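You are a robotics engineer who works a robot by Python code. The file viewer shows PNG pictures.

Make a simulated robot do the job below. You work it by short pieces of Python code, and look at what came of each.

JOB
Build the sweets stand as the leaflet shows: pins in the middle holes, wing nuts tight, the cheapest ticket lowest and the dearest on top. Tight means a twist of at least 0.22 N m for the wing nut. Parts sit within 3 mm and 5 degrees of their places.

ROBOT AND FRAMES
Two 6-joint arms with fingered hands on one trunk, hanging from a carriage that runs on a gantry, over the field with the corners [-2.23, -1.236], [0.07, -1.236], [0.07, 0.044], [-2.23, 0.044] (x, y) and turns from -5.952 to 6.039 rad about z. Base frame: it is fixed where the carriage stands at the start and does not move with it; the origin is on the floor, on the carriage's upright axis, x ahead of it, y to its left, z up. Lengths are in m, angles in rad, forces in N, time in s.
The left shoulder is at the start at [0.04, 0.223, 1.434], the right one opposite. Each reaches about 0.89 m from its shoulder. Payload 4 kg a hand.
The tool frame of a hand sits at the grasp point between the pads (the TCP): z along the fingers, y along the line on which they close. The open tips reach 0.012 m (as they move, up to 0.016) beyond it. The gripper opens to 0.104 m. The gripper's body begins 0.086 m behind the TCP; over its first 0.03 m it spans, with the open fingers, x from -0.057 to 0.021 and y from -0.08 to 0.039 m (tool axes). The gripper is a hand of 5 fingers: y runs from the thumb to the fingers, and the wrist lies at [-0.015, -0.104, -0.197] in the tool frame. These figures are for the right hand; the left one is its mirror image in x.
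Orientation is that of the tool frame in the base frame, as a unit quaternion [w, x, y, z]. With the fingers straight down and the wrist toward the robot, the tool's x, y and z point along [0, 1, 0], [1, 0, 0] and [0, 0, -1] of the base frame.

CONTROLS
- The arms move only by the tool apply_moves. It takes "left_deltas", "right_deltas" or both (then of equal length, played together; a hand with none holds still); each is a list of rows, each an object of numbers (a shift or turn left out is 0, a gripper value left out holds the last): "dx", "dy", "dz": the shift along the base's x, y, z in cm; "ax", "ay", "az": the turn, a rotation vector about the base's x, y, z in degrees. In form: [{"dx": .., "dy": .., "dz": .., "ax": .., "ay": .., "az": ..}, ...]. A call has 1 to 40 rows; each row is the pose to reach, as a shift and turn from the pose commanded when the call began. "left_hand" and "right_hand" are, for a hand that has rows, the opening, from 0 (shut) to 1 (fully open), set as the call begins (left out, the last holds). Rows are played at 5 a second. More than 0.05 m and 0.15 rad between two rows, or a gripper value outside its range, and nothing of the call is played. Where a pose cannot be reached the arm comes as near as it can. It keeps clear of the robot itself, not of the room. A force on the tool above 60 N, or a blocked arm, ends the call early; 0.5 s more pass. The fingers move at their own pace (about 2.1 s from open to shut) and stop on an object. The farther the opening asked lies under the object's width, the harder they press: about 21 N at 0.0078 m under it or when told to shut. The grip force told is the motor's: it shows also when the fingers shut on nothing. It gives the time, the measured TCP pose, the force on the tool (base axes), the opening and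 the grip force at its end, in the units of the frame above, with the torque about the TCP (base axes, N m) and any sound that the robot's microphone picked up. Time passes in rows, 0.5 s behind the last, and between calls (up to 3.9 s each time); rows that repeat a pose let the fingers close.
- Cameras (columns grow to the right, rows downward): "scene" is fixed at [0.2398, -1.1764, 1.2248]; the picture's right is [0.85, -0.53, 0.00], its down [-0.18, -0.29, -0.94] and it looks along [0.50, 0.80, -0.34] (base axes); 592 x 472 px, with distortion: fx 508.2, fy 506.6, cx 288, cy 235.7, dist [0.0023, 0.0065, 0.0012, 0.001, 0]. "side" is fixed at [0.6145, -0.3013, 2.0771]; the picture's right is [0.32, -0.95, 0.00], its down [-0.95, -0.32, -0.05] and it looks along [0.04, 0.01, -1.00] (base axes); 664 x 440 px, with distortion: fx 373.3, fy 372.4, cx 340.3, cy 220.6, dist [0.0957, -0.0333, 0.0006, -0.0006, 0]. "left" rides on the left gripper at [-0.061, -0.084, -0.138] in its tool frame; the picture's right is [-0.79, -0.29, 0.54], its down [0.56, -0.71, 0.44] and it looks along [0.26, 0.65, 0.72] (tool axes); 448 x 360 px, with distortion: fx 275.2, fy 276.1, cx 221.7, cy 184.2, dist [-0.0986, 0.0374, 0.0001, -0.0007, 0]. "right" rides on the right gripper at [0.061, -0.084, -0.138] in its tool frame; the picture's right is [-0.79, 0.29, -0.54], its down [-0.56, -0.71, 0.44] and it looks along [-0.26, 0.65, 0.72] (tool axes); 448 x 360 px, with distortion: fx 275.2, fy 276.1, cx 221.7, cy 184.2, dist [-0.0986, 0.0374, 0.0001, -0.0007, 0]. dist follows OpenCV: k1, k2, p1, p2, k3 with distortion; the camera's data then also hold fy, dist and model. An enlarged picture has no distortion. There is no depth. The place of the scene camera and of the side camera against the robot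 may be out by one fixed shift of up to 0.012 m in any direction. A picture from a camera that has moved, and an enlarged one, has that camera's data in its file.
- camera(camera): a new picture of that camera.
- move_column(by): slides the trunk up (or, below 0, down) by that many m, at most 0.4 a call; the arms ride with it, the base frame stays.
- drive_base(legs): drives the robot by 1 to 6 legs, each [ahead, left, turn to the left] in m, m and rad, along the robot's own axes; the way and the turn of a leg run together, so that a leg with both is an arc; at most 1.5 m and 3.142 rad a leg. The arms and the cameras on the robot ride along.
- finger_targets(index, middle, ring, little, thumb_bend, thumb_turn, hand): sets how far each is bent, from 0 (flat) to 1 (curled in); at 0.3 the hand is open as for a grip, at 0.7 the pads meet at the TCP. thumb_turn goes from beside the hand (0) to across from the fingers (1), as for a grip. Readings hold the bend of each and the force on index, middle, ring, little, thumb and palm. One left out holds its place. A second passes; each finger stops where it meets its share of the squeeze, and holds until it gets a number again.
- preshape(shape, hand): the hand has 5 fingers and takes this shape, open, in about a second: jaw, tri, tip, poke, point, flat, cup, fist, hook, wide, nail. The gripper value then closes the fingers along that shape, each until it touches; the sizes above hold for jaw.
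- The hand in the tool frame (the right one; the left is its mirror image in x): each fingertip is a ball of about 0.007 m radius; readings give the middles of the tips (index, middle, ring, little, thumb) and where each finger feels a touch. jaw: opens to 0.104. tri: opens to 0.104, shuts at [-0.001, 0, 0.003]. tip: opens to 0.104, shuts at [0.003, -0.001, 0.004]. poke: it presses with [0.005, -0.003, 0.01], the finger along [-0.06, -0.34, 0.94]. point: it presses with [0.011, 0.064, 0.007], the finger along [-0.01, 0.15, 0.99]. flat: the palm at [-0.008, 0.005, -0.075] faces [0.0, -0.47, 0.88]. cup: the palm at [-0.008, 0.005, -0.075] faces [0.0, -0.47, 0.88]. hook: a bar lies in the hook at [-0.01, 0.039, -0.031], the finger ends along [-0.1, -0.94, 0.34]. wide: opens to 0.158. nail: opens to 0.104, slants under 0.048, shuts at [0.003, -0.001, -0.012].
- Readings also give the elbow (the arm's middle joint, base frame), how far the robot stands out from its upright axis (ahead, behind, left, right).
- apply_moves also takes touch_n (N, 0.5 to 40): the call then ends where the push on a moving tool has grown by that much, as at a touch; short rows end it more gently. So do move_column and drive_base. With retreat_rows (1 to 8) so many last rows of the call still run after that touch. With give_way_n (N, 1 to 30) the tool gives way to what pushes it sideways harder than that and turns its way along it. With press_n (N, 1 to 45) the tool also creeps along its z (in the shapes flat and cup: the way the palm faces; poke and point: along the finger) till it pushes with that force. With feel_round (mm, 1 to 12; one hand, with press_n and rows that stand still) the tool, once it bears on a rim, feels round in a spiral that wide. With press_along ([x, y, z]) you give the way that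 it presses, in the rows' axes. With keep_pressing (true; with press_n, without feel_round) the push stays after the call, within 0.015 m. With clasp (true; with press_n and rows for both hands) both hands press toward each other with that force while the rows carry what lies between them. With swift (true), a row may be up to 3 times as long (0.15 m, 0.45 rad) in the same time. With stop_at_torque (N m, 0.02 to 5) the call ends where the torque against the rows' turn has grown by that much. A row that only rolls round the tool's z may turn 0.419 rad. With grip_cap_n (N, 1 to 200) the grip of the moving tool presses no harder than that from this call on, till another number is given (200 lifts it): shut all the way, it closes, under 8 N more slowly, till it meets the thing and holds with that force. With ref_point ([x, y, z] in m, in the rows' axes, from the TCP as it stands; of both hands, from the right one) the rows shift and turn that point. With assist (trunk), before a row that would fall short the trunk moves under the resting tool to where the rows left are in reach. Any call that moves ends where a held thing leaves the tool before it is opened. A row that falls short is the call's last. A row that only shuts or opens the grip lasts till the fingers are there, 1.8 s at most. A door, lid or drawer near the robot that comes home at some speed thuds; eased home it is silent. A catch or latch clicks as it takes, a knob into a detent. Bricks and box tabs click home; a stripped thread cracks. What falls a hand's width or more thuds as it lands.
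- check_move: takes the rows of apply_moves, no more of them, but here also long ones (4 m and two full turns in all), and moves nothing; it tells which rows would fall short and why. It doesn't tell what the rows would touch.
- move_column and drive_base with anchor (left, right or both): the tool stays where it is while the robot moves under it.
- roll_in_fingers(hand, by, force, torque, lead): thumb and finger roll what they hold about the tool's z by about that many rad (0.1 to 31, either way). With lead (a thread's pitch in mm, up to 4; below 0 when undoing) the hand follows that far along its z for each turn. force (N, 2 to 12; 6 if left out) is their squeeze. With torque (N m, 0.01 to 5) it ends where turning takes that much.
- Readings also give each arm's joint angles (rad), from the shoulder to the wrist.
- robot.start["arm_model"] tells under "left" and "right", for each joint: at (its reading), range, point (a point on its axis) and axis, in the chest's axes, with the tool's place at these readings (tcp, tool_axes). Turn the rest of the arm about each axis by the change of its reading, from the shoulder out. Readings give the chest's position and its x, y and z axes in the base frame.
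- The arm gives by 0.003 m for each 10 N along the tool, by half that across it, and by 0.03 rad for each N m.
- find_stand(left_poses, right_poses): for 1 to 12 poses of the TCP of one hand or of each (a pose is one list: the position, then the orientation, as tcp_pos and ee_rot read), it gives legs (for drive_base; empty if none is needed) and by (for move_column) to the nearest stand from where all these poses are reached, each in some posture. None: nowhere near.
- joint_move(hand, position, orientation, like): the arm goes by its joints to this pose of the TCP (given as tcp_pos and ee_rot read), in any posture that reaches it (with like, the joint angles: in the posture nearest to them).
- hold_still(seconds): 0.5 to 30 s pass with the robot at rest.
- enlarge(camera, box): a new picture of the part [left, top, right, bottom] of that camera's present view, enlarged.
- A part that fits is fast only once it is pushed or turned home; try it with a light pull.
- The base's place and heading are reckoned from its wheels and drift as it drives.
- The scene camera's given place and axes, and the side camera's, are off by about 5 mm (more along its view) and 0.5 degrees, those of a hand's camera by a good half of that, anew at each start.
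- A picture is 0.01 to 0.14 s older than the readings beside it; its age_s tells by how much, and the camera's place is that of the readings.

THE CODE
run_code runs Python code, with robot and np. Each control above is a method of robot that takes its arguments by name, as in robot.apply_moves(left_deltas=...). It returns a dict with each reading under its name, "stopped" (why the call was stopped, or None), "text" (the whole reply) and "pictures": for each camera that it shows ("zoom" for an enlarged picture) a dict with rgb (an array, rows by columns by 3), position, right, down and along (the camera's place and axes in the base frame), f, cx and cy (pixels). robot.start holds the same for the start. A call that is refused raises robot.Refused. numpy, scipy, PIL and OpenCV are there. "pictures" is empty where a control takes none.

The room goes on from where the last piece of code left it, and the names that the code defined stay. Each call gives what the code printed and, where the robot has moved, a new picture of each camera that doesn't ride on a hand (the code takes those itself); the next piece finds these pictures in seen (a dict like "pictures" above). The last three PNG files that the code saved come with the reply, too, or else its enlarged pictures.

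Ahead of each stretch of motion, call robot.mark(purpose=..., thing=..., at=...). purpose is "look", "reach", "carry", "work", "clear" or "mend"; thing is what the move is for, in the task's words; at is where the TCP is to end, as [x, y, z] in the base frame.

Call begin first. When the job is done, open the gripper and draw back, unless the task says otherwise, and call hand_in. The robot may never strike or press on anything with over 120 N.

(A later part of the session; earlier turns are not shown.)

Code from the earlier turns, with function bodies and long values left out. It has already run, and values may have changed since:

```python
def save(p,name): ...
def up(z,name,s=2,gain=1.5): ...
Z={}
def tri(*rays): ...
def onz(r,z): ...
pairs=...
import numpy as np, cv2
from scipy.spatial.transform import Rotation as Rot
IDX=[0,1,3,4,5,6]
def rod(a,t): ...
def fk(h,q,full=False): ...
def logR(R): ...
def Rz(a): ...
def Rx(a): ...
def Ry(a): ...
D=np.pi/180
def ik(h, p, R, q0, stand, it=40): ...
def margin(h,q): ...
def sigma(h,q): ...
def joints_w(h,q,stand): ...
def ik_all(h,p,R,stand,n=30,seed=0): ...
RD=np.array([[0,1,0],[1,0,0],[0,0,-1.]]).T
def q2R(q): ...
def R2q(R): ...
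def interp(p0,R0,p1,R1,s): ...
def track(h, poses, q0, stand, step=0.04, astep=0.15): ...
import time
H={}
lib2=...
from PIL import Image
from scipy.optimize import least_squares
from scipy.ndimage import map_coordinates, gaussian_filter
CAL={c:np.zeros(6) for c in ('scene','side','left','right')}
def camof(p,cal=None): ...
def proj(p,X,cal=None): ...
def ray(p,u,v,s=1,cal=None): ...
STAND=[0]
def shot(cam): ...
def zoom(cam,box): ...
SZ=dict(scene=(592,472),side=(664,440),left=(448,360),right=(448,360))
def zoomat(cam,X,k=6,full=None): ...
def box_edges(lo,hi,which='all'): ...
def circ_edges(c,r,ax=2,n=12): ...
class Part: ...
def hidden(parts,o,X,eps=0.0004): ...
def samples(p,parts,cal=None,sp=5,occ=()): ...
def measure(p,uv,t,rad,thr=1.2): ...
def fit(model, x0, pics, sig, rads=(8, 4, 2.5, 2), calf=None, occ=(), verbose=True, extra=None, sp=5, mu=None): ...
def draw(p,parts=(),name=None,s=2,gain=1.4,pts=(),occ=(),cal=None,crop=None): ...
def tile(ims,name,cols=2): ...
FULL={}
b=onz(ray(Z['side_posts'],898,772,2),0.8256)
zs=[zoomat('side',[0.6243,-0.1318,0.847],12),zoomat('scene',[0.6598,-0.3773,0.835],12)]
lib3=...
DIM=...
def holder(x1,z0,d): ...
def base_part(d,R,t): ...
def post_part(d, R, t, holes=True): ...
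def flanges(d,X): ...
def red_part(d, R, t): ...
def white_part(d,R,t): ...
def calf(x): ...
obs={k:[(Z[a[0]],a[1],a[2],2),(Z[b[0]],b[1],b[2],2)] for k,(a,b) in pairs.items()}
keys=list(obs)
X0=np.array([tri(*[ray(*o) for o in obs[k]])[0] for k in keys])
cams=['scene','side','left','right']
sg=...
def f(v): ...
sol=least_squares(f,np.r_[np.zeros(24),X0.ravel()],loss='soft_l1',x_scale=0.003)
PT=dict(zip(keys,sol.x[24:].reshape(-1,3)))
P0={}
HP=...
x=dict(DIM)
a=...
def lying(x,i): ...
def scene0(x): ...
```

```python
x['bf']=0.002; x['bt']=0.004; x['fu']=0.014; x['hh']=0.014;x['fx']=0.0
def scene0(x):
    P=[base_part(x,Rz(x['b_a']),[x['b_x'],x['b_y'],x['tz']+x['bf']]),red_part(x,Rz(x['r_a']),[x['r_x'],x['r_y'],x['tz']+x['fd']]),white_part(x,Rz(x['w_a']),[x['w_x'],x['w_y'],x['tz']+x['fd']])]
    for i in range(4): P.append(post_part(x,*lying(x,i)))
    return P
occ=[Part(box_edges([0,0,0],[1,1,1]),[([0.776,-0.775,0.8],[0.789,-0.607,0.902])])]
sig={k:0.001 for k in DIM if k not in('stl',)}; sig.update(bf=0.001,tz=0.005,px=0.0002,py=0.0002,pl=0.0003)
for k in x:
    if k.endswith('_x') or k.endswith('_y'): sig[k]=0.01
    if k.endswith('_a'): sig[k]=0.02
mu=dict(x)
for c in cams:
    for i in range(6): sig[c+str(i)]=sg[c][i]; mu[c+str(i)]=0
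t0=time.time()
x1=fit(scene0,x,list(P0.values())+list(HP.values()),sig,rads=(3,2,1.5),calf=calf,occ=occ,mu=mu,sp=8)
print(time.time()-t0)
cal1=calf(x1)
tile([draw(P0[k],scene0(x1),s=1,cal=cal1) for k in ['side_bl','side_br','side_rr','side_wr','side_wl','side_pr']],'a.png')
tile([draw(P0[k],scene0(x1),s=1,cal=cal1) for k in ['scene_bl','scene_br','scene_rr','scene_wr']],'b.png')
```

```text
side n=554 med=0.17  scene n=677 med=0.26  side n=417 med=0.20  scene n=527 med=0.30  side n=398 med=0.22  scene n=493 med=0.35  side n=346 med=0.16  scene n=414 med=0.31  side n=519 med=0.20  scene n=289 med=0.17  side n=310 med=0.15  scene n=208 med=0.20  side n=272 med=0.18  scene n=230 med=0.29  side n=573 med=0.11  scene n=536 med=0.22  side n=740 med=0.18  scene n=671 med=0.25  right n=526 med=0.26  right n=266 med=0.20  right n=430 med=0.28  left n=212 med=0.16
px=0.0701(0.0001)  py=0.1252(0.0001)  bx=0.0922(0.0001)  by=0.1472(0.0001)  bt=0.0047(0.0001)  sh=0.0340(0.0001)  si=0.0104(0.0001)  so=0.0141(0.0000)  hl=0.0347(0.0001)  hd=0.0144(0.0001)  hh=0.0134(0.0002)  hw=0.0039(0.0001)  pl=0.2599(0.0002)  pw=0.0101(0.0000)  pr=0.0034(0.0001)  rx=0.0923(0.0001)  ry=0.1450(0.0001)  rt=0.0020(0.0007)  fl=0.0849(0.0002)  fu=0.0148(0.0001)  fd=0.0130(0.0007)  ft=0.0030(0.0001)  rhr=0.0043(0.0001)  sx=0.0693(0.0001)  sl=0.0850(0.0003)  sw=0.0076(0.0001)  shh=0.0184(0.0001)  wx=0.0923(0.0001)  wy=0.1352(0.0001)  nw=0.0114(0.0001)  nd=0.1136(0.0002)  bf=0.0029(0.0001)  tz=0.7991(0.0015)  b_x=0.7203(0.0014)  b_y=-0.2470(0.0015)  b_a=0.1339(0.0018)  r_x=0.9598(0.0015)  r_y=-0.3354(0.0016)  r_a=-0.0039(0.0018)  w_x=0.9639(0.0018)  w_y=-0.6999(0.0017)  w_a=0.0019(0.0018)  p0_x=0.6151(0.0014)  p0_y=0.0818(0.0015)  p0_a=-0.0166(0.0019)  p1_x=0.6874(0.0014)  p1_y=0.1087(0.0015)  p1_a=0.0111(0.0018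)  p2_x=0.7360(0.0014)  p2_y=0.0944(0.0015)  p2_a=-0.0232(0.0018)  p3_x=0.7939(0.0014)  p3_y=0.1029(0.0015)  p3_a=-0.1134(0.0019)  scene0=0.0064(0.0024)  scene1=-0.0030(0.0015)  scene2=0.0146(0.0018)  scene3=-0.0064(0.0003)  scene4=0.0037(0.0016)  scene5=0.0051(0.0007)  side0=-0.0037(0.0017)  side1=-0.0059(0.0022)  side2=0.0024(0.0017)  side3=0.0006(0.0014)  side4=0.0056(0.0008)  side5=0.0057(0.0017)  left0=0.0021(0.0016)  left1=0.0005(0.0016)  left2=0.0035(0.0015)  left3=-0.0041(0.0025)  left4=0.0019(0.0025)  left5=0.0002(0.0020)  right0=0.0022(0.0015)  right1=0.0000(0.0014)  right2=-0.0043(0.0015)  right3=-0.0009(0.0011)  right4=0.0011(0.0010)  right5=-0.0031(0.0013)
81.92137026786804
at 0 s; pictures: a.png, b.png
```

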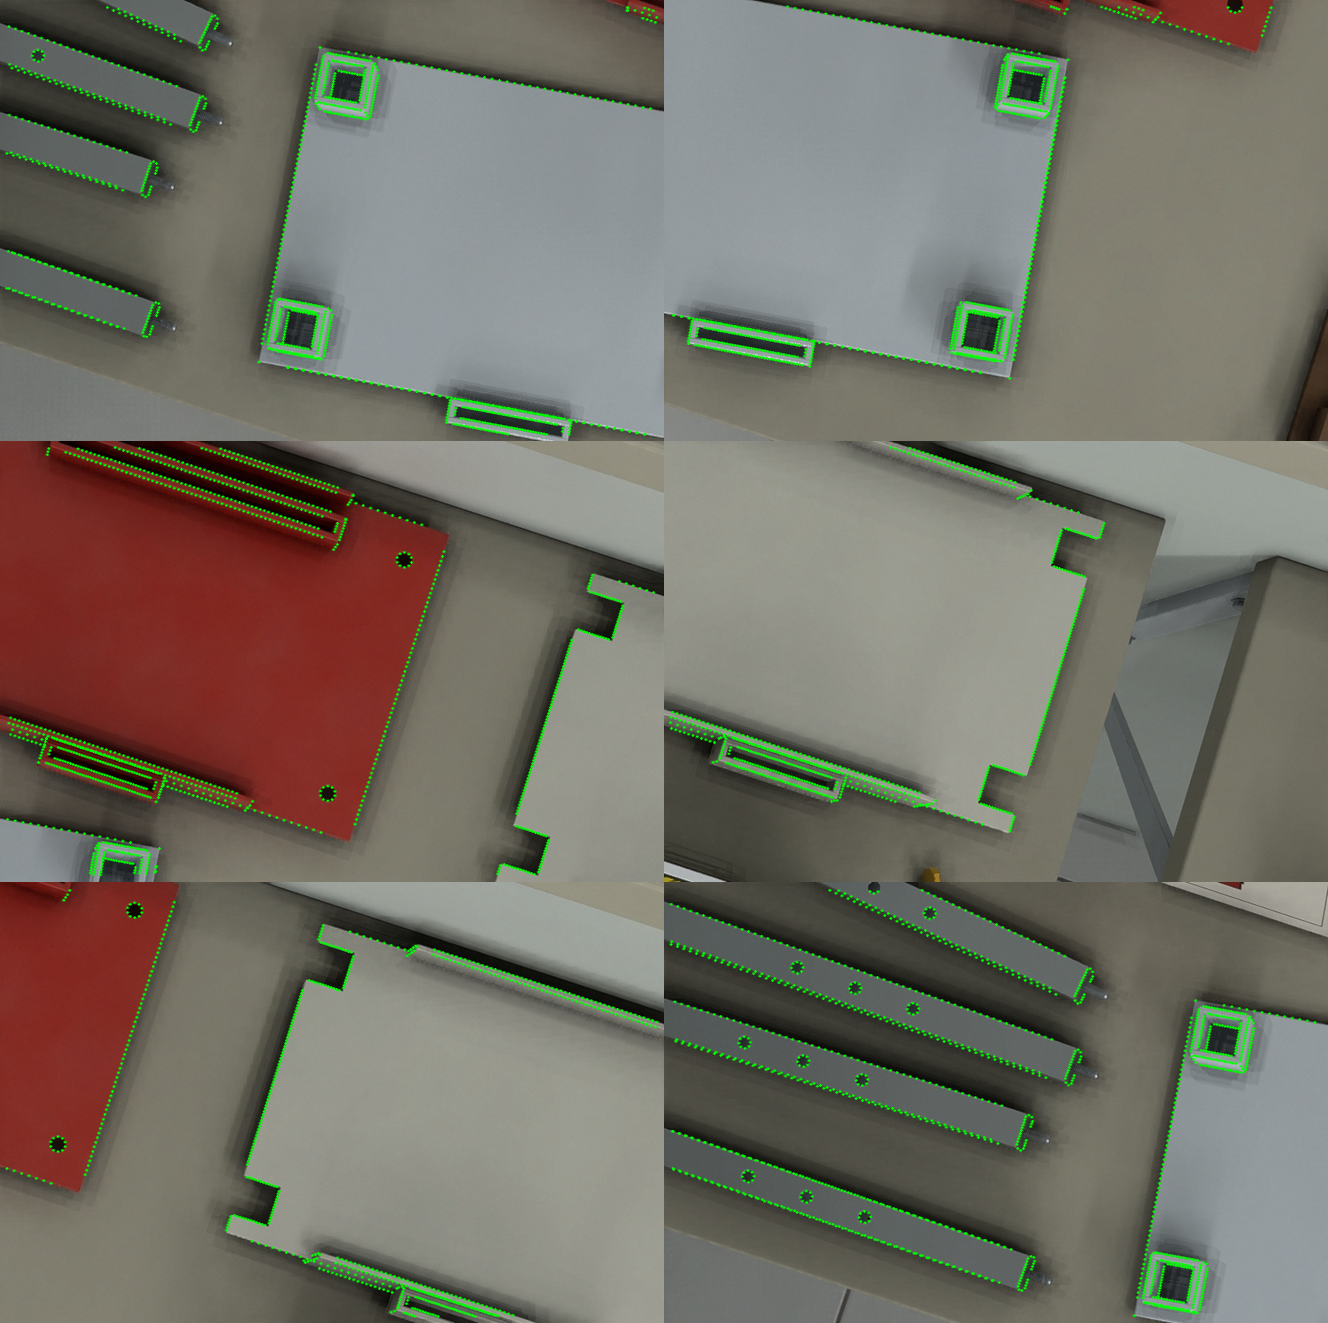

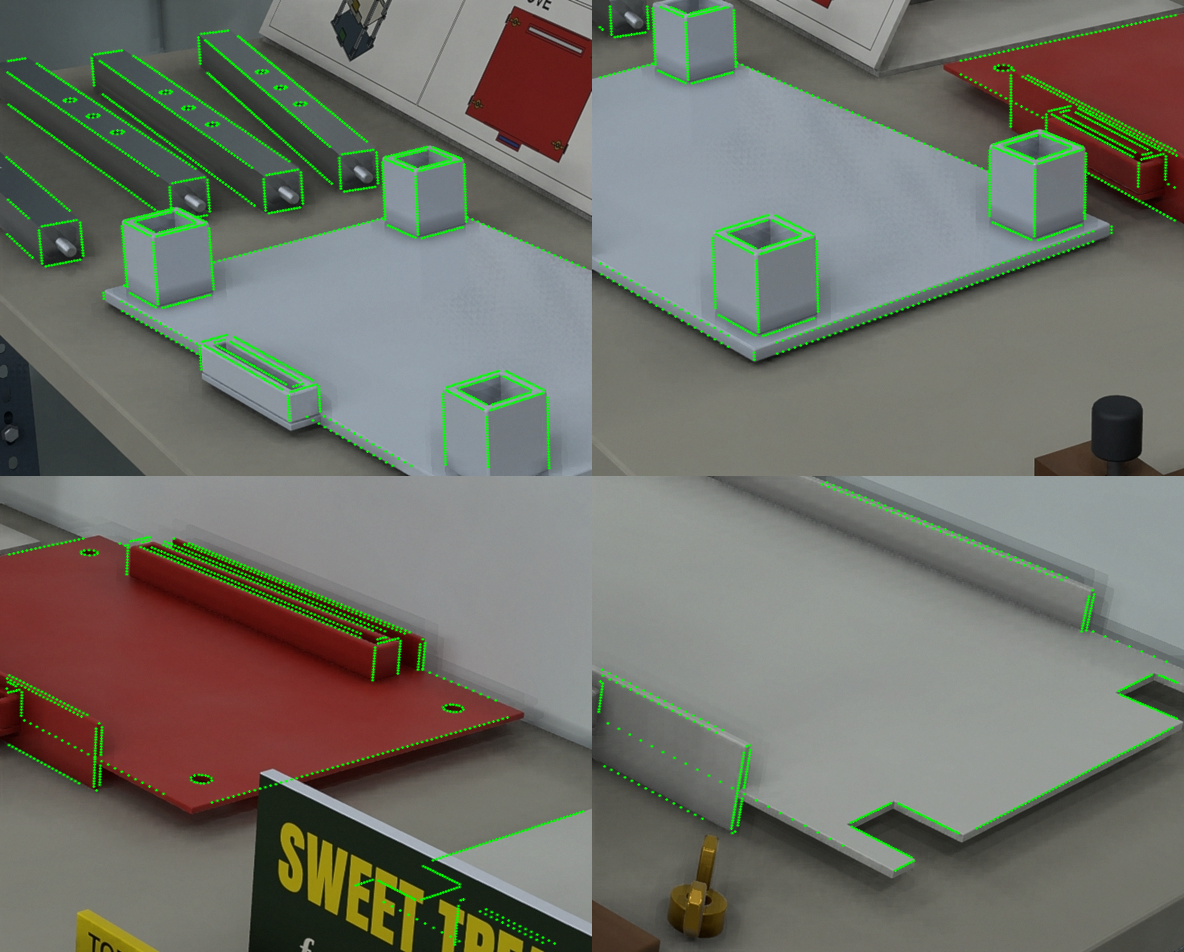

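```python
X1=dict(x1)
for c in cams: CAL[c]=cal1[c]
for k in DIM: DIM[k]=x1[k]
DIM.update(px=0.07,py=0.125,pl=0.26,pw=0.01)
TZ=x1['tz']
BASE=dict(R=Rz(x1['b_a']),t=np.array([x1['b_x'],x1['b_y'],TZ+x1['bf']]))
def sock(n,z=None):
    a={'F':-1,'B':1}[n[0]]; b={'L':1,'R':-1}[n[1]]
    return BASE['t']+BASE['R']@np.array([a*0.07,b*0.125,DIM['bt'] if z is None else z])
G=0.135
def pick_pose(i):
    R,t=lying(X1,i); p=t+R[:,2]*G; p[2]=TZ+0.016
    return p,Rz(X1['p%d_a'%i])@RD
RI=BASE['R']@Rx(-90*D)@RD
tests=[pick_pose(0),pick_pose(3)]+[(sock(n)+[0,0.006,G+dz],RI) for n in ('BR','FR','BL','FL') for dz in (0,0.06)]
res=[]
t0=time.time()
for yaw in (0.2,0,-0.2,-0.4,-0.6,-0.8):
  for y in (-0.4,-0.3,-0.2,-0.1,0.0):
    for z in (1.1,1.2,1.3,1.4):
        st=(0.07,y,yaw,z); qs=[]; ok=True
        for k,(p,R) in enumerate(tests):
            q,e=ik('left',p,R,[0.3,0.2,1.5,0.1,-1.1,0.2] if k<2 else [0.3,0.1,1.5,1.0,-0.8,0.6],st,30)
            if e>1e-3: ok=False;break
            qs.append(q)
        if ok:
            qs=np.array(qs); res.append((min(sigma('left',q) for q in qs),min(margin('left',q) for q in qs),qs[:,4].max(),qs[:,1].min(),qs[:,2].min(),qs[:,2].max(),*st))
res.sort(reverse=True)
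for r in res[:25]: print(np.round(r,3))
print(time.time()-t0)
```

```text
[ 0.032  0.238 -0.419 -0.164  0.735  1.83   0.07  -0.3   -0.2    1.3  ]
[ 0.017  0.153 -0.23  -0.249  1.102  2.1    0.07  -0.3   -0.2    1.2  ]
[ 0.012  0.184 -0.662 -0.217  0.394  2.01   0.07  -0.4    0.     1.1  ]
[ 0.01   0.087 -0.131 -0.314  1.382  2.209  0.07  -0.2   -0.4    1.2  ]
[ 0.008  0.18  -0.101 -0.221  1.039  2.06   0.07  -0.2   -0.4    1.3  ]
[ 0.004  0.157 -0.003 -0.245  1.069  2.059  0.07  -0.1   -0.6    1.3  ]
2.4396414756774902
at 0 s; pictures: none, as the robot has not moved
```

```python
def search(h,tests,seeds,yaws,ys,zs,xs=(0.07,),top=6):
    res=[]
    for xx in xs:
     for yaw in yaws:
      for y in ys:
        for z in zs:
            st=(xx,y,yaw,z); qs=[]; ok=True
            for (p,R),s in zip(tests,seeds):
                q,e=ik(h,p,R,s,st,30)
                if e>1e-3: ok=False;break
                qs.append(q)
            if ok:
                qs=np.array(qs); sm=min(sigma(h,q) for q in qs); mg=min(margin(h,q) for q in qs)
                res.append((min(sm,mg/5),sm,mg,qs[:,4].max(),qs[:,1].min(),qs[:,2].min(),qs[:,2].max(),*st))
    res.sort(reverse=True)
    for r in res[:top]: print(np.round(r,3))
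    return res
for beta in (0,15,30):
    print(beta)
    tests=[(pick_pose(i)[0],pick_pose(i)[1]@Ry(beta*D)) for i in (0,3)]+[(sock(n)+[0,0.006,G+dz],RI@Ry(beta*D)) for n in ('BR','FR','BL','FL') for dz in (0,0.05)]
    seeds=[[0.3,0.2,1.5,0.1,-1.1,0.2]]*2+[[0.3,0.1,1.5,1.0,-0.8,0.6]]*8
    print(tests[2][1][:,2])
    search('left',tests,seeds,(0.2,0.1,0,-0.1,-0.2,-0.3,-0.4,-0.5),np.arange(-0.55,-0.1,0.05),(1.1,1.15,1.2,1.25,1.3,1.35))
```

```text
0
[ 0.1335 -0.9911 -0.    ]
[ 0.04   0.04   0.203 -0.474 -0.199  0.767  1.934  0.07  -0.35  -0.1    1.2  ]
[ 0.036  0.036  0.363 -0.438 -0.039  0.647  2.031  0.07  -0.4   -0.1    1.15 ]
[ 0.034  0.034  0.168 -0.417 -0.233  0.906  2.031  0.07  -0.35  -0.1    1.15 ]
[ 0.033  0.043  0.166 -0.419 -0.037  0.783  1.904  0.07  -0.35  -0.2    1.25 ]
[ 0.032  0.032  0.247 -0.442 -0.155  0.735  1.798  0.07  -0.3   -0.2    1.3  ]
[ 0.028  0.032  0.138 -0.385 -0.263  0.988  2.103  0.07  -0.35  -0.1    1.1  ]
15
[ 0.1289 -0.9573 -0.2588]
[ 0.043  0.043  0.326 -0.498 -0.076  0.764  2.007  0.07  -0.4   -0.1    1.2  ]
[ 0.036  0.036  0.204 -0.513 -0.197  0.512  1.844  0.07  -0.3   -0.2    1.35 ]
[ 0.035  0.035  0.176 -0.39  -0.226  0.838  1.946  0.07  -0.25  -0.3    1.35 ]
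[ 0.035  0.036  0.174 -0.356  0.061  0.569  1.828  0.07  -0.35  -0.3    1.35 ]
[ 0.034  0.034  0.313 -0.436 -0.089  0.902  2.067  0.07  -0.4   -0.1    1.15 ]
[ 0.034  0.056  0.168 -0.627 -0.234  0.75   1.956  0.07  -0.35  -0.1    1.25 ]
30
[ 0.1156 -0.8583 -0.5   ]
[ 0.051  0.063  0.257 -0.989 -0.144  0.758  2.018  0.07  -0.45   0.     1.1  ]
[ 0.05   0.05   0.262 -0.843 -0.14   0.627  1.998  0.07  -0.45   0.     1.15 ]
[ 0.049  0.055  0.247 -0.698 -0.155  0.65   1.971  0.07  -0.4   -0.1    1.25 ]
[ 0.046  0.063  0.231 -0.691 -0.17   0.859  2.038  0.07  -0.4   -0.1    1.2  ]
[ 0.046  0.054  0.229 -0.535 -0.173  0.729  2.018  0.07  -0.35  -0.2    1.3  ]
[ 0.044  0.049  0.22  -0.451 -0.181  0.697  2.008  0.07  -0.3   -0.3    1.35 ]
at 0 s; pictures: none, as the robot has not moved
```

```python
s0=robot.start
def toolpt(p,u,v,s,h,xplane,st=s0):
    o,d=ray(p,u,v,s); R=q2R(st[h+'_ee_rot']); t=np.array(st[h+'_tcp_pos'])
    ol=R.T@(o-t); dl=R.T@d; return ol+dl*(xplane-ol[0])/dl[0]
for n,(u,v,xp) in dict(mcp=(572,395,-0.012),pip=(606,468,-0.012),dip=(627,507,-0.012),tip=(633,528,-0.0114),mpip=(632,456,0.009),ttip=(436,538,0),tip_=(444,505,0),tmcp=(455,448,0),tbase=(468,375,0),wrist=(325,184,-0.09),collar_top=(442,272,0.015),collar_bot=(380,340,0.015),back=(500,335,0.0),palm=(425,370,0),cam=(355,280,-0.07),wtop=(290,114,0)).items():
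    print(n,toolpt(Z['scene_arm'],u,v,2,'left',xp))
for n,(u,v,xp) in dict(lmcp=(340,578,-0.05),lpip=(415,692,-0.055),ldip=(460,750,-0.055),ltip=(497,787,-0.055),ttip=(66,868,0),tip_=(82,800,0),tmcp=(100,688,0)).items():
    print(n,toolpt(Z['scene_arm'],u,v,2,'right',xp))
```

```text
mcp [-0.012   0.0307 -0.0789]
pip [-0.012   0.0456 -0.035 ]
dip [-0.012   0.0555 -0.0108]
tip [-0.0114  0.0578  0.0022]
mpip [ 0.009   0.0676 -0.0396]
ttip [ 0.     -0.0572  0.0018]
tip_ [ 0.     -0.0499 -0.0173]
tmcp [ 0.     -0.0389 -0.0502]
tbase [ 0.     -0.0256 -0.0919]
wrist [-0.09   -0.103  -0.1971]
collar_top [ 0.015  -0.0292 -0.1501]
collar_bot [ 0.015  -0.0695 -0.1125]
back [ 0.     -0.0041 -0.1142]
palm [ 0.     -0.0495 -0.0955]
cam [-0.07   -0.0921 -0.1478]
wtop [ 0.     -0.1014 -0.2352]
lmcp [-0.05    0.0257 -0.0821]
lpip [-0.055   0.0401 -0.0489]
ldip [-0.055   0.0501 -0.0307]
ltip [-0.055   0.0589 -0.0185]
ttip [ 0.     -0.0548  0.0022]
tip_ [ 0.     -0.0471 -0.0174]
tmcp [ 0.     -0.0367 -0.0495]
at 0 s; pictures: none, as the robot has not moved
```

```python
lib4=r'''
ST=dict(robot.start); CMD={}; LOG=[]
def pose(h): return np.array(ST[h+'_tcp_pos'],float),q2R(ST[h+'_ee_rot'])
def qnow(h): return np.array(ST[h+'_joint angles'],float)[IDX]
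def standnow():
    c=ST['chest position']; a=np.array(ST['chest axes'])[0]; return (c[0],c[1],np.arctan2(a[1],a[0]),c[2])
def sync(hs=('left','right')):
    for h in hs: CMD[h]=pose(h)
def upd(r):
    for k,v in r.items():
        if k!='pictures': ST[k]=v
    LOG.append({k:v for k,v in r.items() if k!='pictures'}); return r
def show(h,r=None):
    r=ST if r is None else r
    p,R=pose(h); cp,cR=CMD[h]
    print('t=%.1f'%r['t'],h,'p',p,'err mm',((p-cp)*1000).round(1),'deg',(logR(R@cR.T)/D).round(2),'F',r[h+'_force'],'T',r[h+'_wrist_torque'],'w',r[h+'_width'],'g',r[h+'_grip_force'],'ff',r[h+'_finger forces'],'q',qnow(h).round(2),'chest z',r['chest position'][2],'stopped',r['stopped'])
    keys=set(robot.start.keys())
    ex={k:v for k,v in LOG[-1].items() if k not in keys} if LOG else {}
    if ex: print('   ',ex)
def path(start,wps,v=0.04,w=0.12,blend=0.04,ease=True):
    P=[(np.array(start[0],float),start[1])]+[(np.array(a[0],float),a[1]) for a in wps]
    LW=v/w
    def dist(a,b): return max(np.linalg.norm(a[0]-b[0]),LW*np.linalg.norm(logR(b[1]@a[1].T)))
    Q=[P[0]]
    for a in P[1:]:
        if dist(Q[-1],a)>1e-6: Q.append(a)
    P=Q
    if len(P)==1: return [P[0]]
    L=[dist(P[i],P[i+1]) for i in range(len(P)-1)]; dense=[P[0]]; cur=P[0]
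    def line(a,b):
        n=max(1,int(dist(a,b)/0.004)); return [interp(*a,*b,k/n) for k in range(1,n+1)]
    for i in range(1,len(P)-1):
        f0=min(blend/L[i-1],0.5 if i>1 else 0.6); f1=min(blend/L[i],0.5 if i<len(P)-2 else 0.6)
        a=interp(*P[i],*P[i-1],f0); b=interp(*P[i],*P[i+1],f1); dense+=line(cur,a)
        for k in range(1,13):
            s=k/12; dense.append(interp(*interp(*a,*P[i],s),*interp(*P[i],*b,s),s))
        cur=b
    dense+=line(cur,P[-1])
    S=np.r_[0,np.cumsum([dist(dense[i],dense[i+1]) for i in range(len(dense)-1)])]
    n=1
    while True:
        k=np.arange(n); wt=np.minimum(1,np.minimum(k+1,n-k)/2.6) if ease else np.ones(n)
        if wt.sum()*v>=S[-1]-1e-9: break
        n+=1
    out=[]
    for s in np.cumsum(wt)/wt.sum()*S[-1]:
        i=min(np.searchsorted(S,s,'right')-1,len(dense)-2); out.append(interp(*dense[i],*dense[i+1],min(1,(s-S[i])/max(S[i+1]-S[i],1e-12))))
    out[-1]=P[-1]
    return out
def rows_of(h,poses):
    p0,R0=CMD[h]; out=[]
    for p,R in poses:
        d=(p-p0)*100; a=Rot.from_matrix(R@R0.T).as_rotvec()/D
        out.append(dict(dx=float(d[0]),dy=float(d[1]),dz=float(d[2]),ax=float(a[0]),ay=float(a[1]),az=float(a[2])))
    return out
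def play(h,poses,grip=None,quiet=False,**kw):
    for i in range(0,len(poses),40):
        ch=poses[i:i+40]; args={h+'_deltas':rows_of(h,ch)}
        if grip is not None and i==0: args[h+'_hand']=float(grip)
        r=upd(robot.apply_moves(**args,**kw))
        if r['stopped'] or 'press_n' in kw or 'give_way_n' in kw:
            CMD[h]=pose(h)
            if r['stopped']: break
        else: CMD[h]=ch[-1]
    if not quiet: show(h)
    return r
def go(h,wps,grip=None,v=0.04,w=0.12,blend=0.04,hold=0,ease=True,**kw):
    ps=path(CMD[h],wps,v,w,blend,ease); return play(h,ps+[ps[-1]]*hold,grip,**kw)
def mark(purpose,thing,at): robot.mark(purpose=purpose,thing=thing,at=[float(a) for a in at])
def drive_to(x,y,yaw,**kw):
    s=standnow(); th=yaw-s[2]; d=Rz(-s[2]-th/2)@np.array([x-s[0],y-s[1],0]); k=np.sinc(th/2/np.pi)
    r=upd(robot.drive_base(legs=[[float(d[0]/k),float(d[1]/k),float(th)]],**kw)); STAND[0]+=1; sync()
    print('stand',np.round(standnow(),4),r['robot x, y, heading'],r['stopped']); return r
def column(by,**kw):
    r=upd(robot.move_column(by=float(by),**kw)); sync(); print('stand',np.round(standnow(),4),r['stopped']); return r
def hand_spheres(h,tips):
    m=1 if h=='left' else -1; S=[]; tips=np.array(tips,float)
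    def cap(a,b,r0,r1,tag,n=4):
        for s in np.linspace(0,1,n): S.append((*(np.array(a)*(1-s)+np.array(b)*s),r0*(1-s)+r1*s,tag))
    cap([m*0.015,-0.104,-0.197],[m*0.015,-0.056,-0.135],0.04,0.033,0)
    for xx in (-0.006,0.018,0.042): cap([m*xx,-0.035,-0.112],[m*xx,0.02,-0.084],0.017,0.014,1)
    S.append((-m*0.068,-0.09,-0.146,0.02,2)); S.append((-m*0.04,-0.075,-0.14,0.012,2))
    for i,xx in enumerate((-0.013,0.009,0.03,0.05)):
        a=np.array([m*xx,0.028 if i<3 else 0.025,-0.08]); b=tips[i]; L1=(0.046,0.052,0.048,0.037)[i]; d=np.linalg.norm(b-a); L2=max(min(0.04,d*0.55),d-L1+1e-4)
        u=(b-a)/d; n=np.array([0,u[2],-u[1]]); n/=np.linalg.norm(n); c=np.clip((L1**2+d*d-L2**2)/(2*d),-L1,L1); pip=a+u*c+n*np.sqrt(max(L1**2-c*c,0))
        cap(a,pip,0.0095,0.0085,3); cap(pip*0.75+b*0.25,pip*0.25+b*0.75,0.008,0.0075,3,3); S.append((*b,0.007,5))
    a=np.array([0,-0.026,-0.09]); b=tips[4]; mid=a*0.55+b*0.45+np.array([0,-1,0])*max(0,0.095-np.linalg.norm(b-a))*0.8
    cap(a,mid,0.014,0.011,4); cap(mid*0.75+b*0.25,mid*0.25+b*0.75,0.009,0.0075,4,3); S.append((*b,0.007,5))
    return np.array(S)
TAG=['wrist','palm','camera','finger','thumb','tip','forearm','upper']
def arm_spheres(h,q,st):
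    pp,RR,axs,pts=fk(h,q,True); Rb=Rz(st[2]); o=np.array([st[0],st[1],st[3]]); S=[]
    w=pts[3]+axs[3]*((pts[4]-pts[3])@axs[3])
    for a,b,r,tag in ((pts[1],pts[2],0.06,7),(pts[2],pts[3],0.055,6),(pts[3],w,0.043,6),(w,pts[4],0.043,0)):
        for s in np.linspace(0,1,6): S.append((*(Rb@(a*(1-s)+b*s)+o),r,tag))
    return np.array(S)
def boxpart(lo,hi,R=None,t=None): return Part(box_edges(lo,hi),[(lo,hi)],R,t)
def sdist(S,parts):
    best=(9,None,None)
    for n,P in parts.items():
        X=(S[:,:3]-P.t)@P.R
        for lo,hi in P.B:
            lo=np.array(lo); hi=np.array(hi); q=np.maximum(lo-X,X-hi)
            d=np.linalg.norm(np.maximum(q,0),axis=1)+np.minimum(q.max(1),0)-S[:,3]; k=d.argmin()
            if d[k]<best[0]: best=(round(float(d[k]),4),n,TAG[int(S[k,4])])
    return best
def sim(h,poses,parts,tips=None,q0=None,st=None,skip=(),verbose=True,every=False):
    st=standnow() if st is None else st; q=qnow(h) if q0 is None else np.array(q0,float)
    HS=hand_spheres(h,ST[h+'_fingertips'] if tips is None else tips); HS=HS[~np.isin(HS[:,4],skip)]
    Q=[];E=[];C=[]
    for p,R in poses:
        q,e=ik(h,p,R,q,st,30); Q.append(q); E.append(e)
        S=HS.copy(); S[:,:3]=S[:,:3]@R.T+p; S=np.vstack([S,arm_spheres(h,q,st)]); C.append(sdist(S,parts))
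        if every: print(p,q.round(2),round(e,4),C[-1])
    Q=np.array(Q); k=int(np.argmin([c[0] for c in C]))
    out=dict(n=len(poses),err=round(max(E),4),margin=round(min(margin(h,q) for q in Q),2),sigma=round(min(sigma(h,q) for q in Q),3),dq=round(np.abs(np.diff(Q,axis=0)).max(),2) if len(Q)>1 else 0,clear=(k,)+C[k],q=Q[-1].round(2))
    if verbose: print(out)
    return out
'''
open('lib4.py','w').write(lib4); exec(lib4); sync()
ENV=dict(table=boxpart([0.575,-0.87,0.77],[1.075,0.27,0.80]),wall=boxpart([1.075,-2,0],[1.2,1,2.5]),upper=boxpart([0.80,-1.5,1.55],[1.075,-0.10,1.8]),goods=boxpart([-0.3,0.61,0],[0.79,1.0,2]),
  leaflet=boxpart([0,-0.155,0],[0.005,0.272,0.305],Ry(np.arctan2(0.147,0.265)),[0.85,0,0.80]),table2=boxpart([0.75,-2,0.7],[1.075,-0.94,0.95]))
OBJ=dict(base=base_part(DIM,BASE['R'],BASE['t']),red=red_part(DIM,Rz(X1['r_a']),[X1['r_x'],X1['r_y'],TZ+X1['fd']]),white=white_part(DIM,Rz(X1['w_a']),[X1['w_x'],X1['w_y'],TZ+X1['fd']]))
for i in range(4): OBJ['post%d'%i]=post_part(DIM,*lying(X1,i))
st=(0.065,-0.31,-0.2,1.28)
tips20=[[-0.008,0.017,0.005],[0.01,0.017,0.005],[0.027,0.017,0.001],[0.047,0.015,-0.012],[0,-0.017,0.003]]
q=qnow('left'); p,R=fk('left',q); cur=(Rz(st[2])@p+np.array([st[0],st[1],st[3]]),Rz(st[2])@R); print(cur[0])
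for i,n in enumerate(('BR','FR','BL','FL')):
    pp,Rp=pick_pose(i); up_=np.array([0,0,1.])
    ps=path(cur,[(pp+0.07*up_,Rp),(pp,Rp)]); o=sim('left',ps,{**ENV,'base':OBJ['base']},tips20,q,st); q=o['q']
    ins=sock(n)+[0,0.006,G]
    ps=path((pp,Rp),[(pp+0.08*up_,Rp),(ins+0.08*up_,RI),(ins,RI)]); o=sim('left',ps,{**ENV,'base':OBJ['base']},tips20,q,st); q=o['q']
    cur=(ins-RI[:,2]*0.05,RI)
```

```text
[ 0.7295 -0.0118  0.8928]
{'n': 7, 'err': np.float64(0.0001), 'margin': np.float64(0.64), 'sigma': np.float64(0.081), 'dq': np.float64(0.15), 'clear': (6, 0.0031, 'table', 'tip'), 'q': array([-0.11,  0.69,  1.76,  0.47, -0.99,  0.36])}
{'n': 19, 'err': np.float64(0.0001), 'margin': np.float64(0.44), 'sigma': np.float64(0.037), 'dq': np.float64(0.22), 'clear': (0, 0.0176, 'table', 'tip'), 'q': array([ 0.62,  0.06,  0.96,  1.61, -0.62,  0.01])}
{'n': 17, 'err': np.float64(0.0001), 'margin': np.float64(0.56), 'sigma': np.float64(0.046), 'dq': np.float64(0.13), 'clear': (16, 0.0031, 'table', 'tip'), 'q': array([ 0.18,  0.61,  1.45,  0.5 , -1.01,  0.16])}
{'n': 19, 'err': np.float64(0.0001), 'margin': np.float64(0.27), 'sigma': np.float64(0.061), 'dq': np.float64(0.14), 'clear': (0, 0.0176, 'table', 'tip'), 'q': array([ 0.14, -0.1 ,  1.65,  1.16, -0.63,  0.38])}
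{'n': 17, 'err': np.float64(0.0), 'margin': np.float64(0.47), 'sigma': np.float64(0.061), 'dq': np.float64(0.11), 'clear': (16, 0.0031, 'table', 'tip'), 'q': array([ 0.38,  0.52,  1.23,  0.47, -1.  ,  0.01])}
{'n': 18, 'err': np.float64(0.0001), 'margin': np.float64(0.79), 'sigma': np.float64(0.051), 'dq': np.float64(0.16), 'clear': (0, 0.0183, 'table', 'tip'), 'q': array([ 0.46,  0.53,  1.  ,  2.07, -0.87, -0.05])}
{'n': 17, 'err': np.float64(0.0001), 'margin': np.float64(0.72), 'sigma': np.float64(0.047), 'dq': np.float64(0.12), 'clear': (16, 0.0031, 'table', 'tip'), 'q': array([ 0.71,  0.47,  0.75,  0.55, -0.9 , -0.33])}
{'n': 18, 'err': np.float64(0.0001), 'margin': np.float64(0.58), 'sigma': np.float64(0.032), 'dq': np.float64(0.21), 'clear': (0, 0.0184, 'table', 'tip'), 'q': array([-0.08,  0.7 ,  1.66,  2.28, -0.53, -0.02])}
at 0 s; pictures: none, as the robot has not moved
```

```python
G=0.12
mark('reach','post',[0.73,-0.012,0.91])
r=drive_to(0.065,-0.31,-0.2); print(r['text'])
Hs1a=shot('left'); Hs1b=zoom('left',[224,0,448,180]); Hs1c=zoom('left',[224,150,448,330])
r=column(-0.14); print(r['text'])
Hs2a=shot('left')
draw(Hs1a,list(OBJ.values()),'a.png',s=3); draw(Hs2a,list(OBJ.values()),'b.png',s=3)
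```

```text
stand [ 0.0627 -0.3054 -0.2083  1.4338] [0.0596, -0.3024, -0.207] None
t: 2.4
left_tcp_pos: [0.7292, -0.0126, 1.0474]
left_ee_rot: [0.0, 0.776, 0.63, 0.0]
left_force: [-0.3, 0.2, 0.4]
left_wrist_torque: [-0.01, 0.02, 0.01]
left_width: 0.1036
left_grip_force: 0.1
left_shape: jaw
left_bend: [0.3, 0.3, 0.3, 0.3, 0.3, 0.98]
left_finger forces: [0.1, 0.0, 0.0, 0.1, 0.0, 0.1]
left_fingertips: [[-0.0114, 0.058, 0.003], [0.0095, 0.0592, 0.0039], [0.0307, 0.0592, 0.0002], [0.0547, 0.0547, -0.018], [0.0005, -0.0588, 0.0015]]
left_joint angles: [0.403, 0.415, 0.0, 1.545, 0.417, -1.306, -0.01]
left_elbow: [0.326, 0.0089, 1.1566]
right_tcp_pos: [0.316, -0.7252, 1.0479]
right_ee_rot: [-0.001, 0.777, 0.63, -0.001]
right_force: [-0.3, 0.4, 0.3]
right_wrist_torque: [0.0, 0.0, 0.0]
right_width: 0.104
right_grip_force: 0.1
right_shape: jaw
right_bend: [0.3, 0.3, 0.3, 0.3, 0.3, 0.98]
right_finger forces: [0.1, 0.0, 0.0, 0.1, 0.1, 0.0]
right_fingertips: [[0.0113, 0.058, 0.0031], [-0.0094, 0.0594, 0.0035], [-0.0311, 0.0589, -0.0001], [-0.0548, 0.0551, -0.0186], [0.0005, -0.0586, 0.0028]]
right_joint angles: [-0.681, 0.983, 0.0, 2.426, 0.241, -1.005, 0.838]
right_elbow: [-0.0983, -0.7926, 1.2686]
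trunk travel left (down, up): [-0.607, 0.193]
robot x, y, heading: [0.0596, -0.3024, -0.207]
stands out: [0.668, 0.135, 0.487, 0.591]
chest position: [0.0627, -0.3054, 1.4338]
chest axes: [[0.9784, -0.2068, 0.0], [0.2068, 0.9784, -0.0001], [0.0, 0.0001, 1.0]]
stand [ 0.0621 -0.3062 -0.2084  1.2947] None
t: 4.7
left_tcp_pos: [0.7305, -0.0127, 0.9085]
left_ee_rot: [-0.001, 0.776, 0.63, 0.001]
left_force: [0.1, 0.0, 0.1]
left_wrist_torque: [0.0, 0.01, -0.01]
left_width: 0.1036
left_grip_force: 0.1
left_shape: jaw
left_bend: [0.3, 0.3, 0.3, 0.3, 0.3, 0.98]
left_finger forces: [0.0, 0.0, 0.0, 0.0, 0.0, 0.0]
left_fingertips: [[-0.0114, 0.058, 0.003], [0.0095, 0.0592, 0.0039], [0.0307, 0.0592, 0.0002], [0.0547, 0.0547, -0.018], [0.0005, -0.0588, 0.0015]]
left_joint angles: [0.405, 0.415, 0.0, 1.545, 0.417, -1.306, -0.01]
left_elbow: [0.3248, 0.007, 1.0174]
right_tcp_pos: [0.3159, -0.7259, 0.9076]
right_ee_rot: [-0.001, 0.777, 0.63, 0.0]
right_force: [0.0, -0.3, 0.2]
right_wrist_torque: [-0.02, -0.01, -0.01]
right_width: 0.104
right_grip_force: 0.0
right_shape: jaw
right_bend: [0.3, 0.3, 0.3, 0.3, 0.3, 0.98]
right_finger forces: [0.0, 0.1, 0.1, 0.0, 0.0, 0.0]
right_fingertips: [[0.0113, 0.058, 0.0031], [-0.0094, 0.0594, 0.0035], [-0.0311, 0.0589, -0.0001], [-0.0548, 0.0551, -0.0186], [0.0005, -0.0586, 0.0028]]
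right_joint angles: [-0.675, 0.97, 0.0, 2.426, 0.244, -1.011, 0.824]
right_elbow: [-0.101, -0.7894, 1.1221]
trunk travel left (down, up): [-0.467, 0.333]
robot x, y, heading: [0.0597, -0.3027, -0.207]
stands out: [0.668, 0.136, 0.488, 0.588]
chest position: [0.0621, -0.3062, 1.2947]
chest axes: [[0.9784, -0.2069, 0.0], [0.2069, 0.9784, 0.0004], [0.0, -0.0004, 1.0]]
at 5 s; pictures: scene, side, a.png, b.png
```

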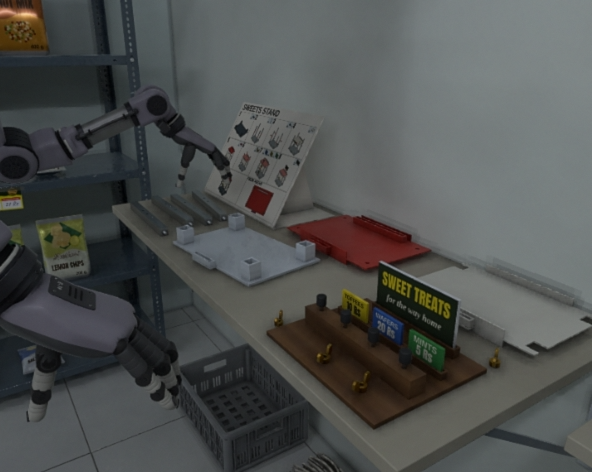

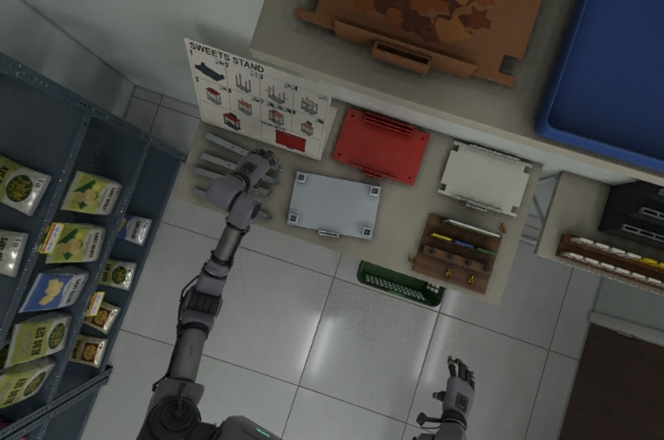

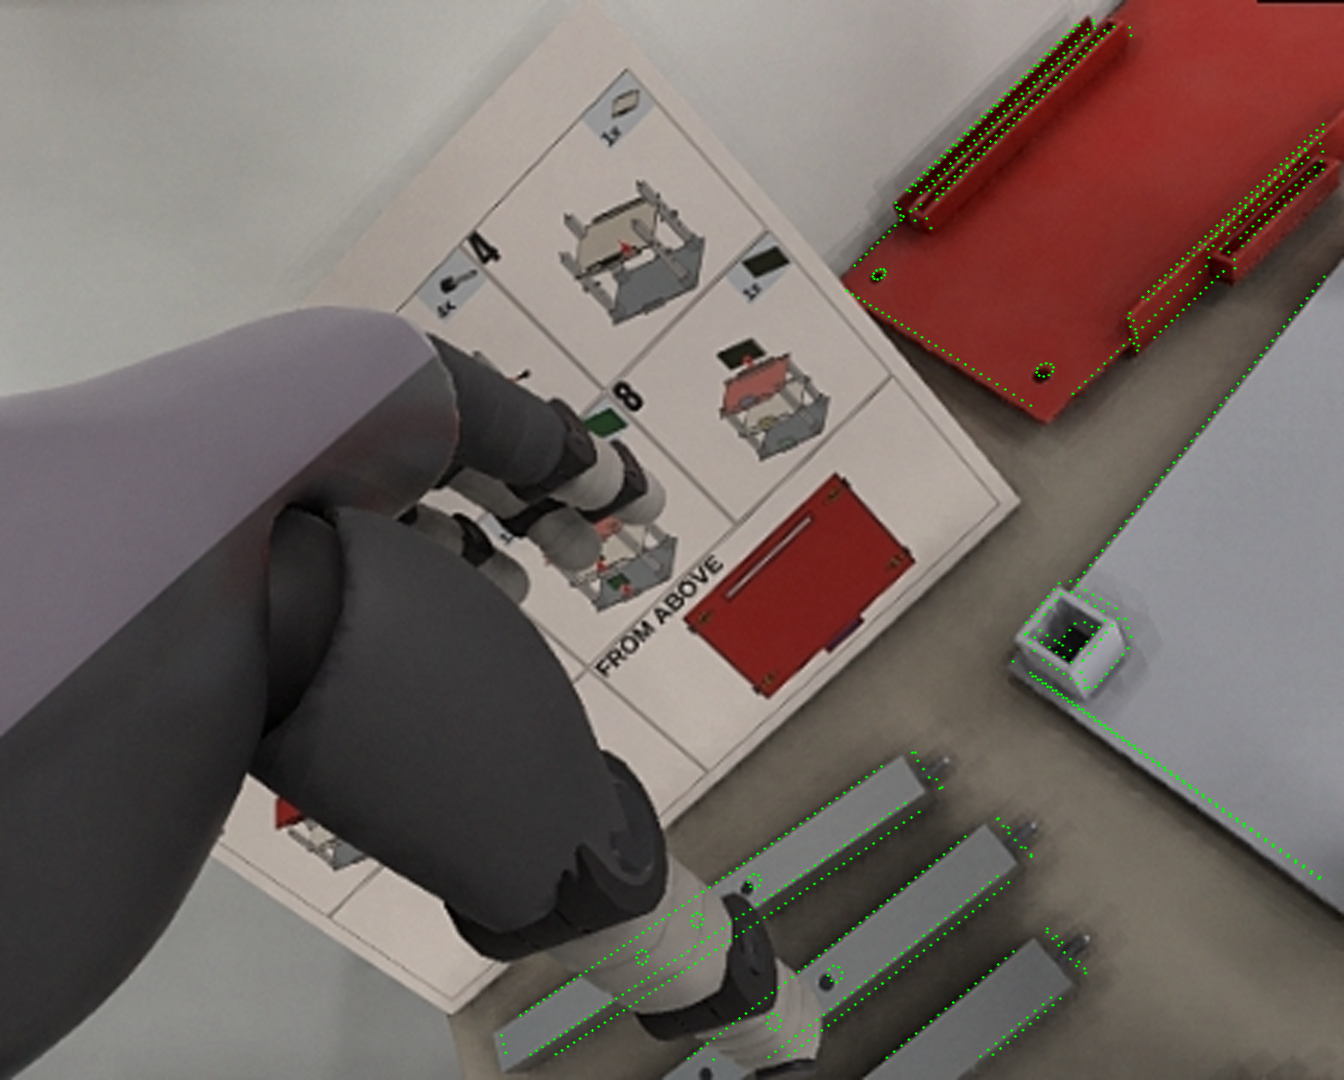

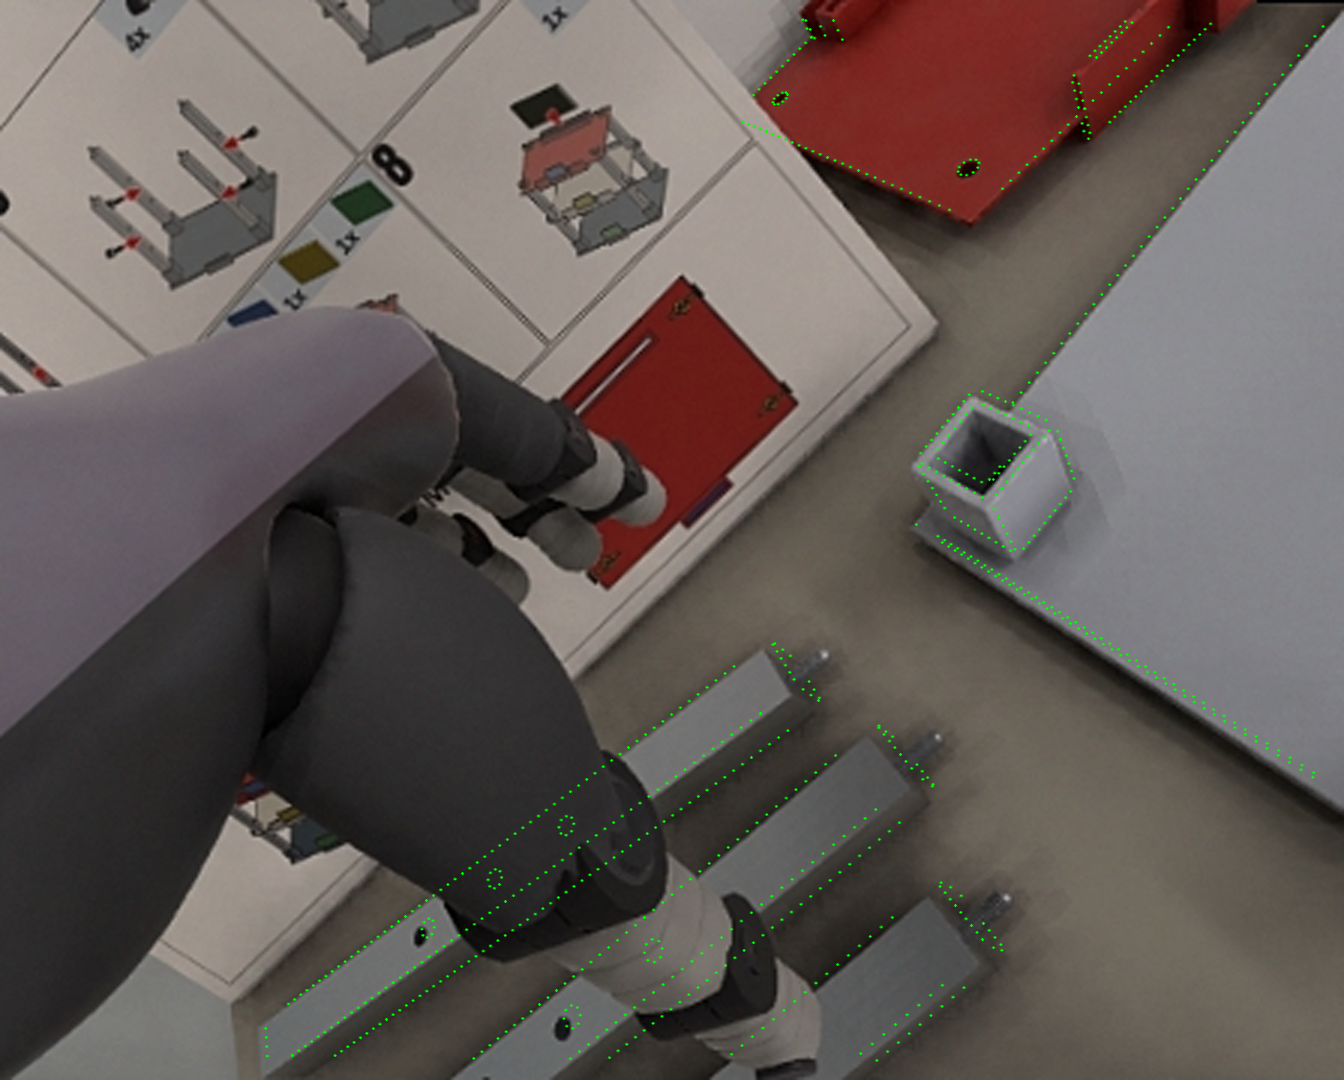

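```python
lib5=r'''
OFF=np.zeros(3)   # world = robot frame moved by this (x,y,yaw about P0)
PC=np.array([0.7,-0.3,0])
def r2w(p,R=None,off=None):
    o=CAL.get('off%d'%STAND[0],np.zeros(3)) if off is None else off; Q=Rz(o[2]); pw=Q@(np.array(p)-PC)+PC+np.array([o[0],o[1],0])
    return pw if R is None else (pw,Q@R)
def w2r(p,R=None):
    o=CAL.get('off%d'%STAND[0],np.zeros(3)); Q=Rz(o[2]); pr=Q.T@(np.array(p)-PC-np.array([o[0],o[1],0]))+PC
    return pr if R is None else (pr,Q.T@R)
def robot_mask(p,state=None,grow=0.003):
    s=ST if state is None else state; h_,w_=p['rgb'].shape[:2]; m=np.zeros((h_,w_),np.uint8); o,Rc=camof(p)
    c=s['chest position']; a=np.array(s['chest axes'])[0]; st=(c[0],c[1],np.arctan2(a[1],a[0]),c[2])
    for h in ('left','right'):
        S=hand_spheres(h,s[h+'_fingertips'])
        if p['cam']==h: S=S[(S[:,4]!=2)&(S[:,4]!=0)]
        S2=[S[i]*(1-f)+S[i+1]*f for i in range(len(S)-1) if np.linalg.norm(S[i,:3]-S[i+1,:3])<0.03 for f in (0.5,)]
        S=np.vstack([S,S2]); S[:,:3]=S[:,:3]@q2R(s[h+'_ee_rot']).T+np.array(s[h+'_tcp_pos'])
        if p['cam']!=h: S=np.vstack([S,arm_spheres(h,np.array(s[h+'_joint angles'])[IDX],st)])
        for x,y,z,r,_ in S:
            X=r2w([x,y,z]); Y=(X-o)@Rc
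            if Y[2]<0.02 or np.hypot(Y[0],Y[1])/Y[2]>1.5: continue
            u,v=proj(p,X); cv2.circle(m,(int(u),int(v)),int(p['f']*(r+grow)/Y[2]*np.sqrt(np.linalg.norm(Y)/Y[2]))+2,1,-1)
    p['mask']=m>0; return p
def mzoom(cam,X,k=6): return robot_mask(zoomat(cam,X,k))
'''
open('lib5.py','w').write(lib5); exec(lib5)
Hs2=[robot_mask(zoom('left',b)) for b in ([224,0,448,180],[224,170,448,350],[280,100,392,190])]
for p in (Hs1b,Hs1c): robot_mask(p,LOG[0])
robot_mask(Hs2a)
x={'off1_x':0.,'off1_y':0.,'off1_a':0.}; sig={'off1_x':0.005,'off1_y':0.005,'off1_a':0.005}; mu=dict(x)
for i in range(6): x['left%d'%i]=CAL['left'][i]; sig['left%d'%i]=sg['left'][i]; mu['left%d'%i]=0
PARTS0=list(OBJ.values())
xx=fit(lambda x:PARTS0,x,[HP['l1'],Hs1b,Hs1c]+Hs2,sig,rads=(14,8,4,2),calf=calf,occ=[ENV['leaflet']],mu=mu)
c2=calf(xx)
tile([draw(p,PARTS0,s=1,cal=c2,occ=[ENV['leaflet']]) for p in [HP['l1'],Hs1b,Hs1c]+Hs2],'a.png',3)
p,R=pose('left'); tips=np.array(ST['left_fingertips'])@R.T+p
zt=zoom('left',[150,130,300,360])
draw(zt,name='b.png',s=3,pts=[r2w(t,off=c2['off1']) for t in tips],cal=c2)
zs=zoomat('scene',p,6); zz=zoomat('side',p,6)
tile([draw(z_,s=1,pts=[r2w(t,off=c2['off1']) for t in tips],cal=c2) for z_ in (zs,zz)],'c.png')
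```

```text
left n=255 med=0.25  left n=525 med=0.51  left n=361 med=0.51  left n=295 med=0.56  left n=244 med=0.51  left n=265 med=0.56
off1_x=0.0025(0.0001)  off1_y=-0.0031(0.0003)  off1_a=0.0026(0.0017)  left0=0.0013(0.0005)  left1=0.0014(0.0003)  left2=0.0055(0.0004)  left3=-0.0030(0.0010)  left4=0.0090(0.0010)  left5=-0.0043(0.0012)
at 5 s; pictures: a.png, b.png, c.png
```

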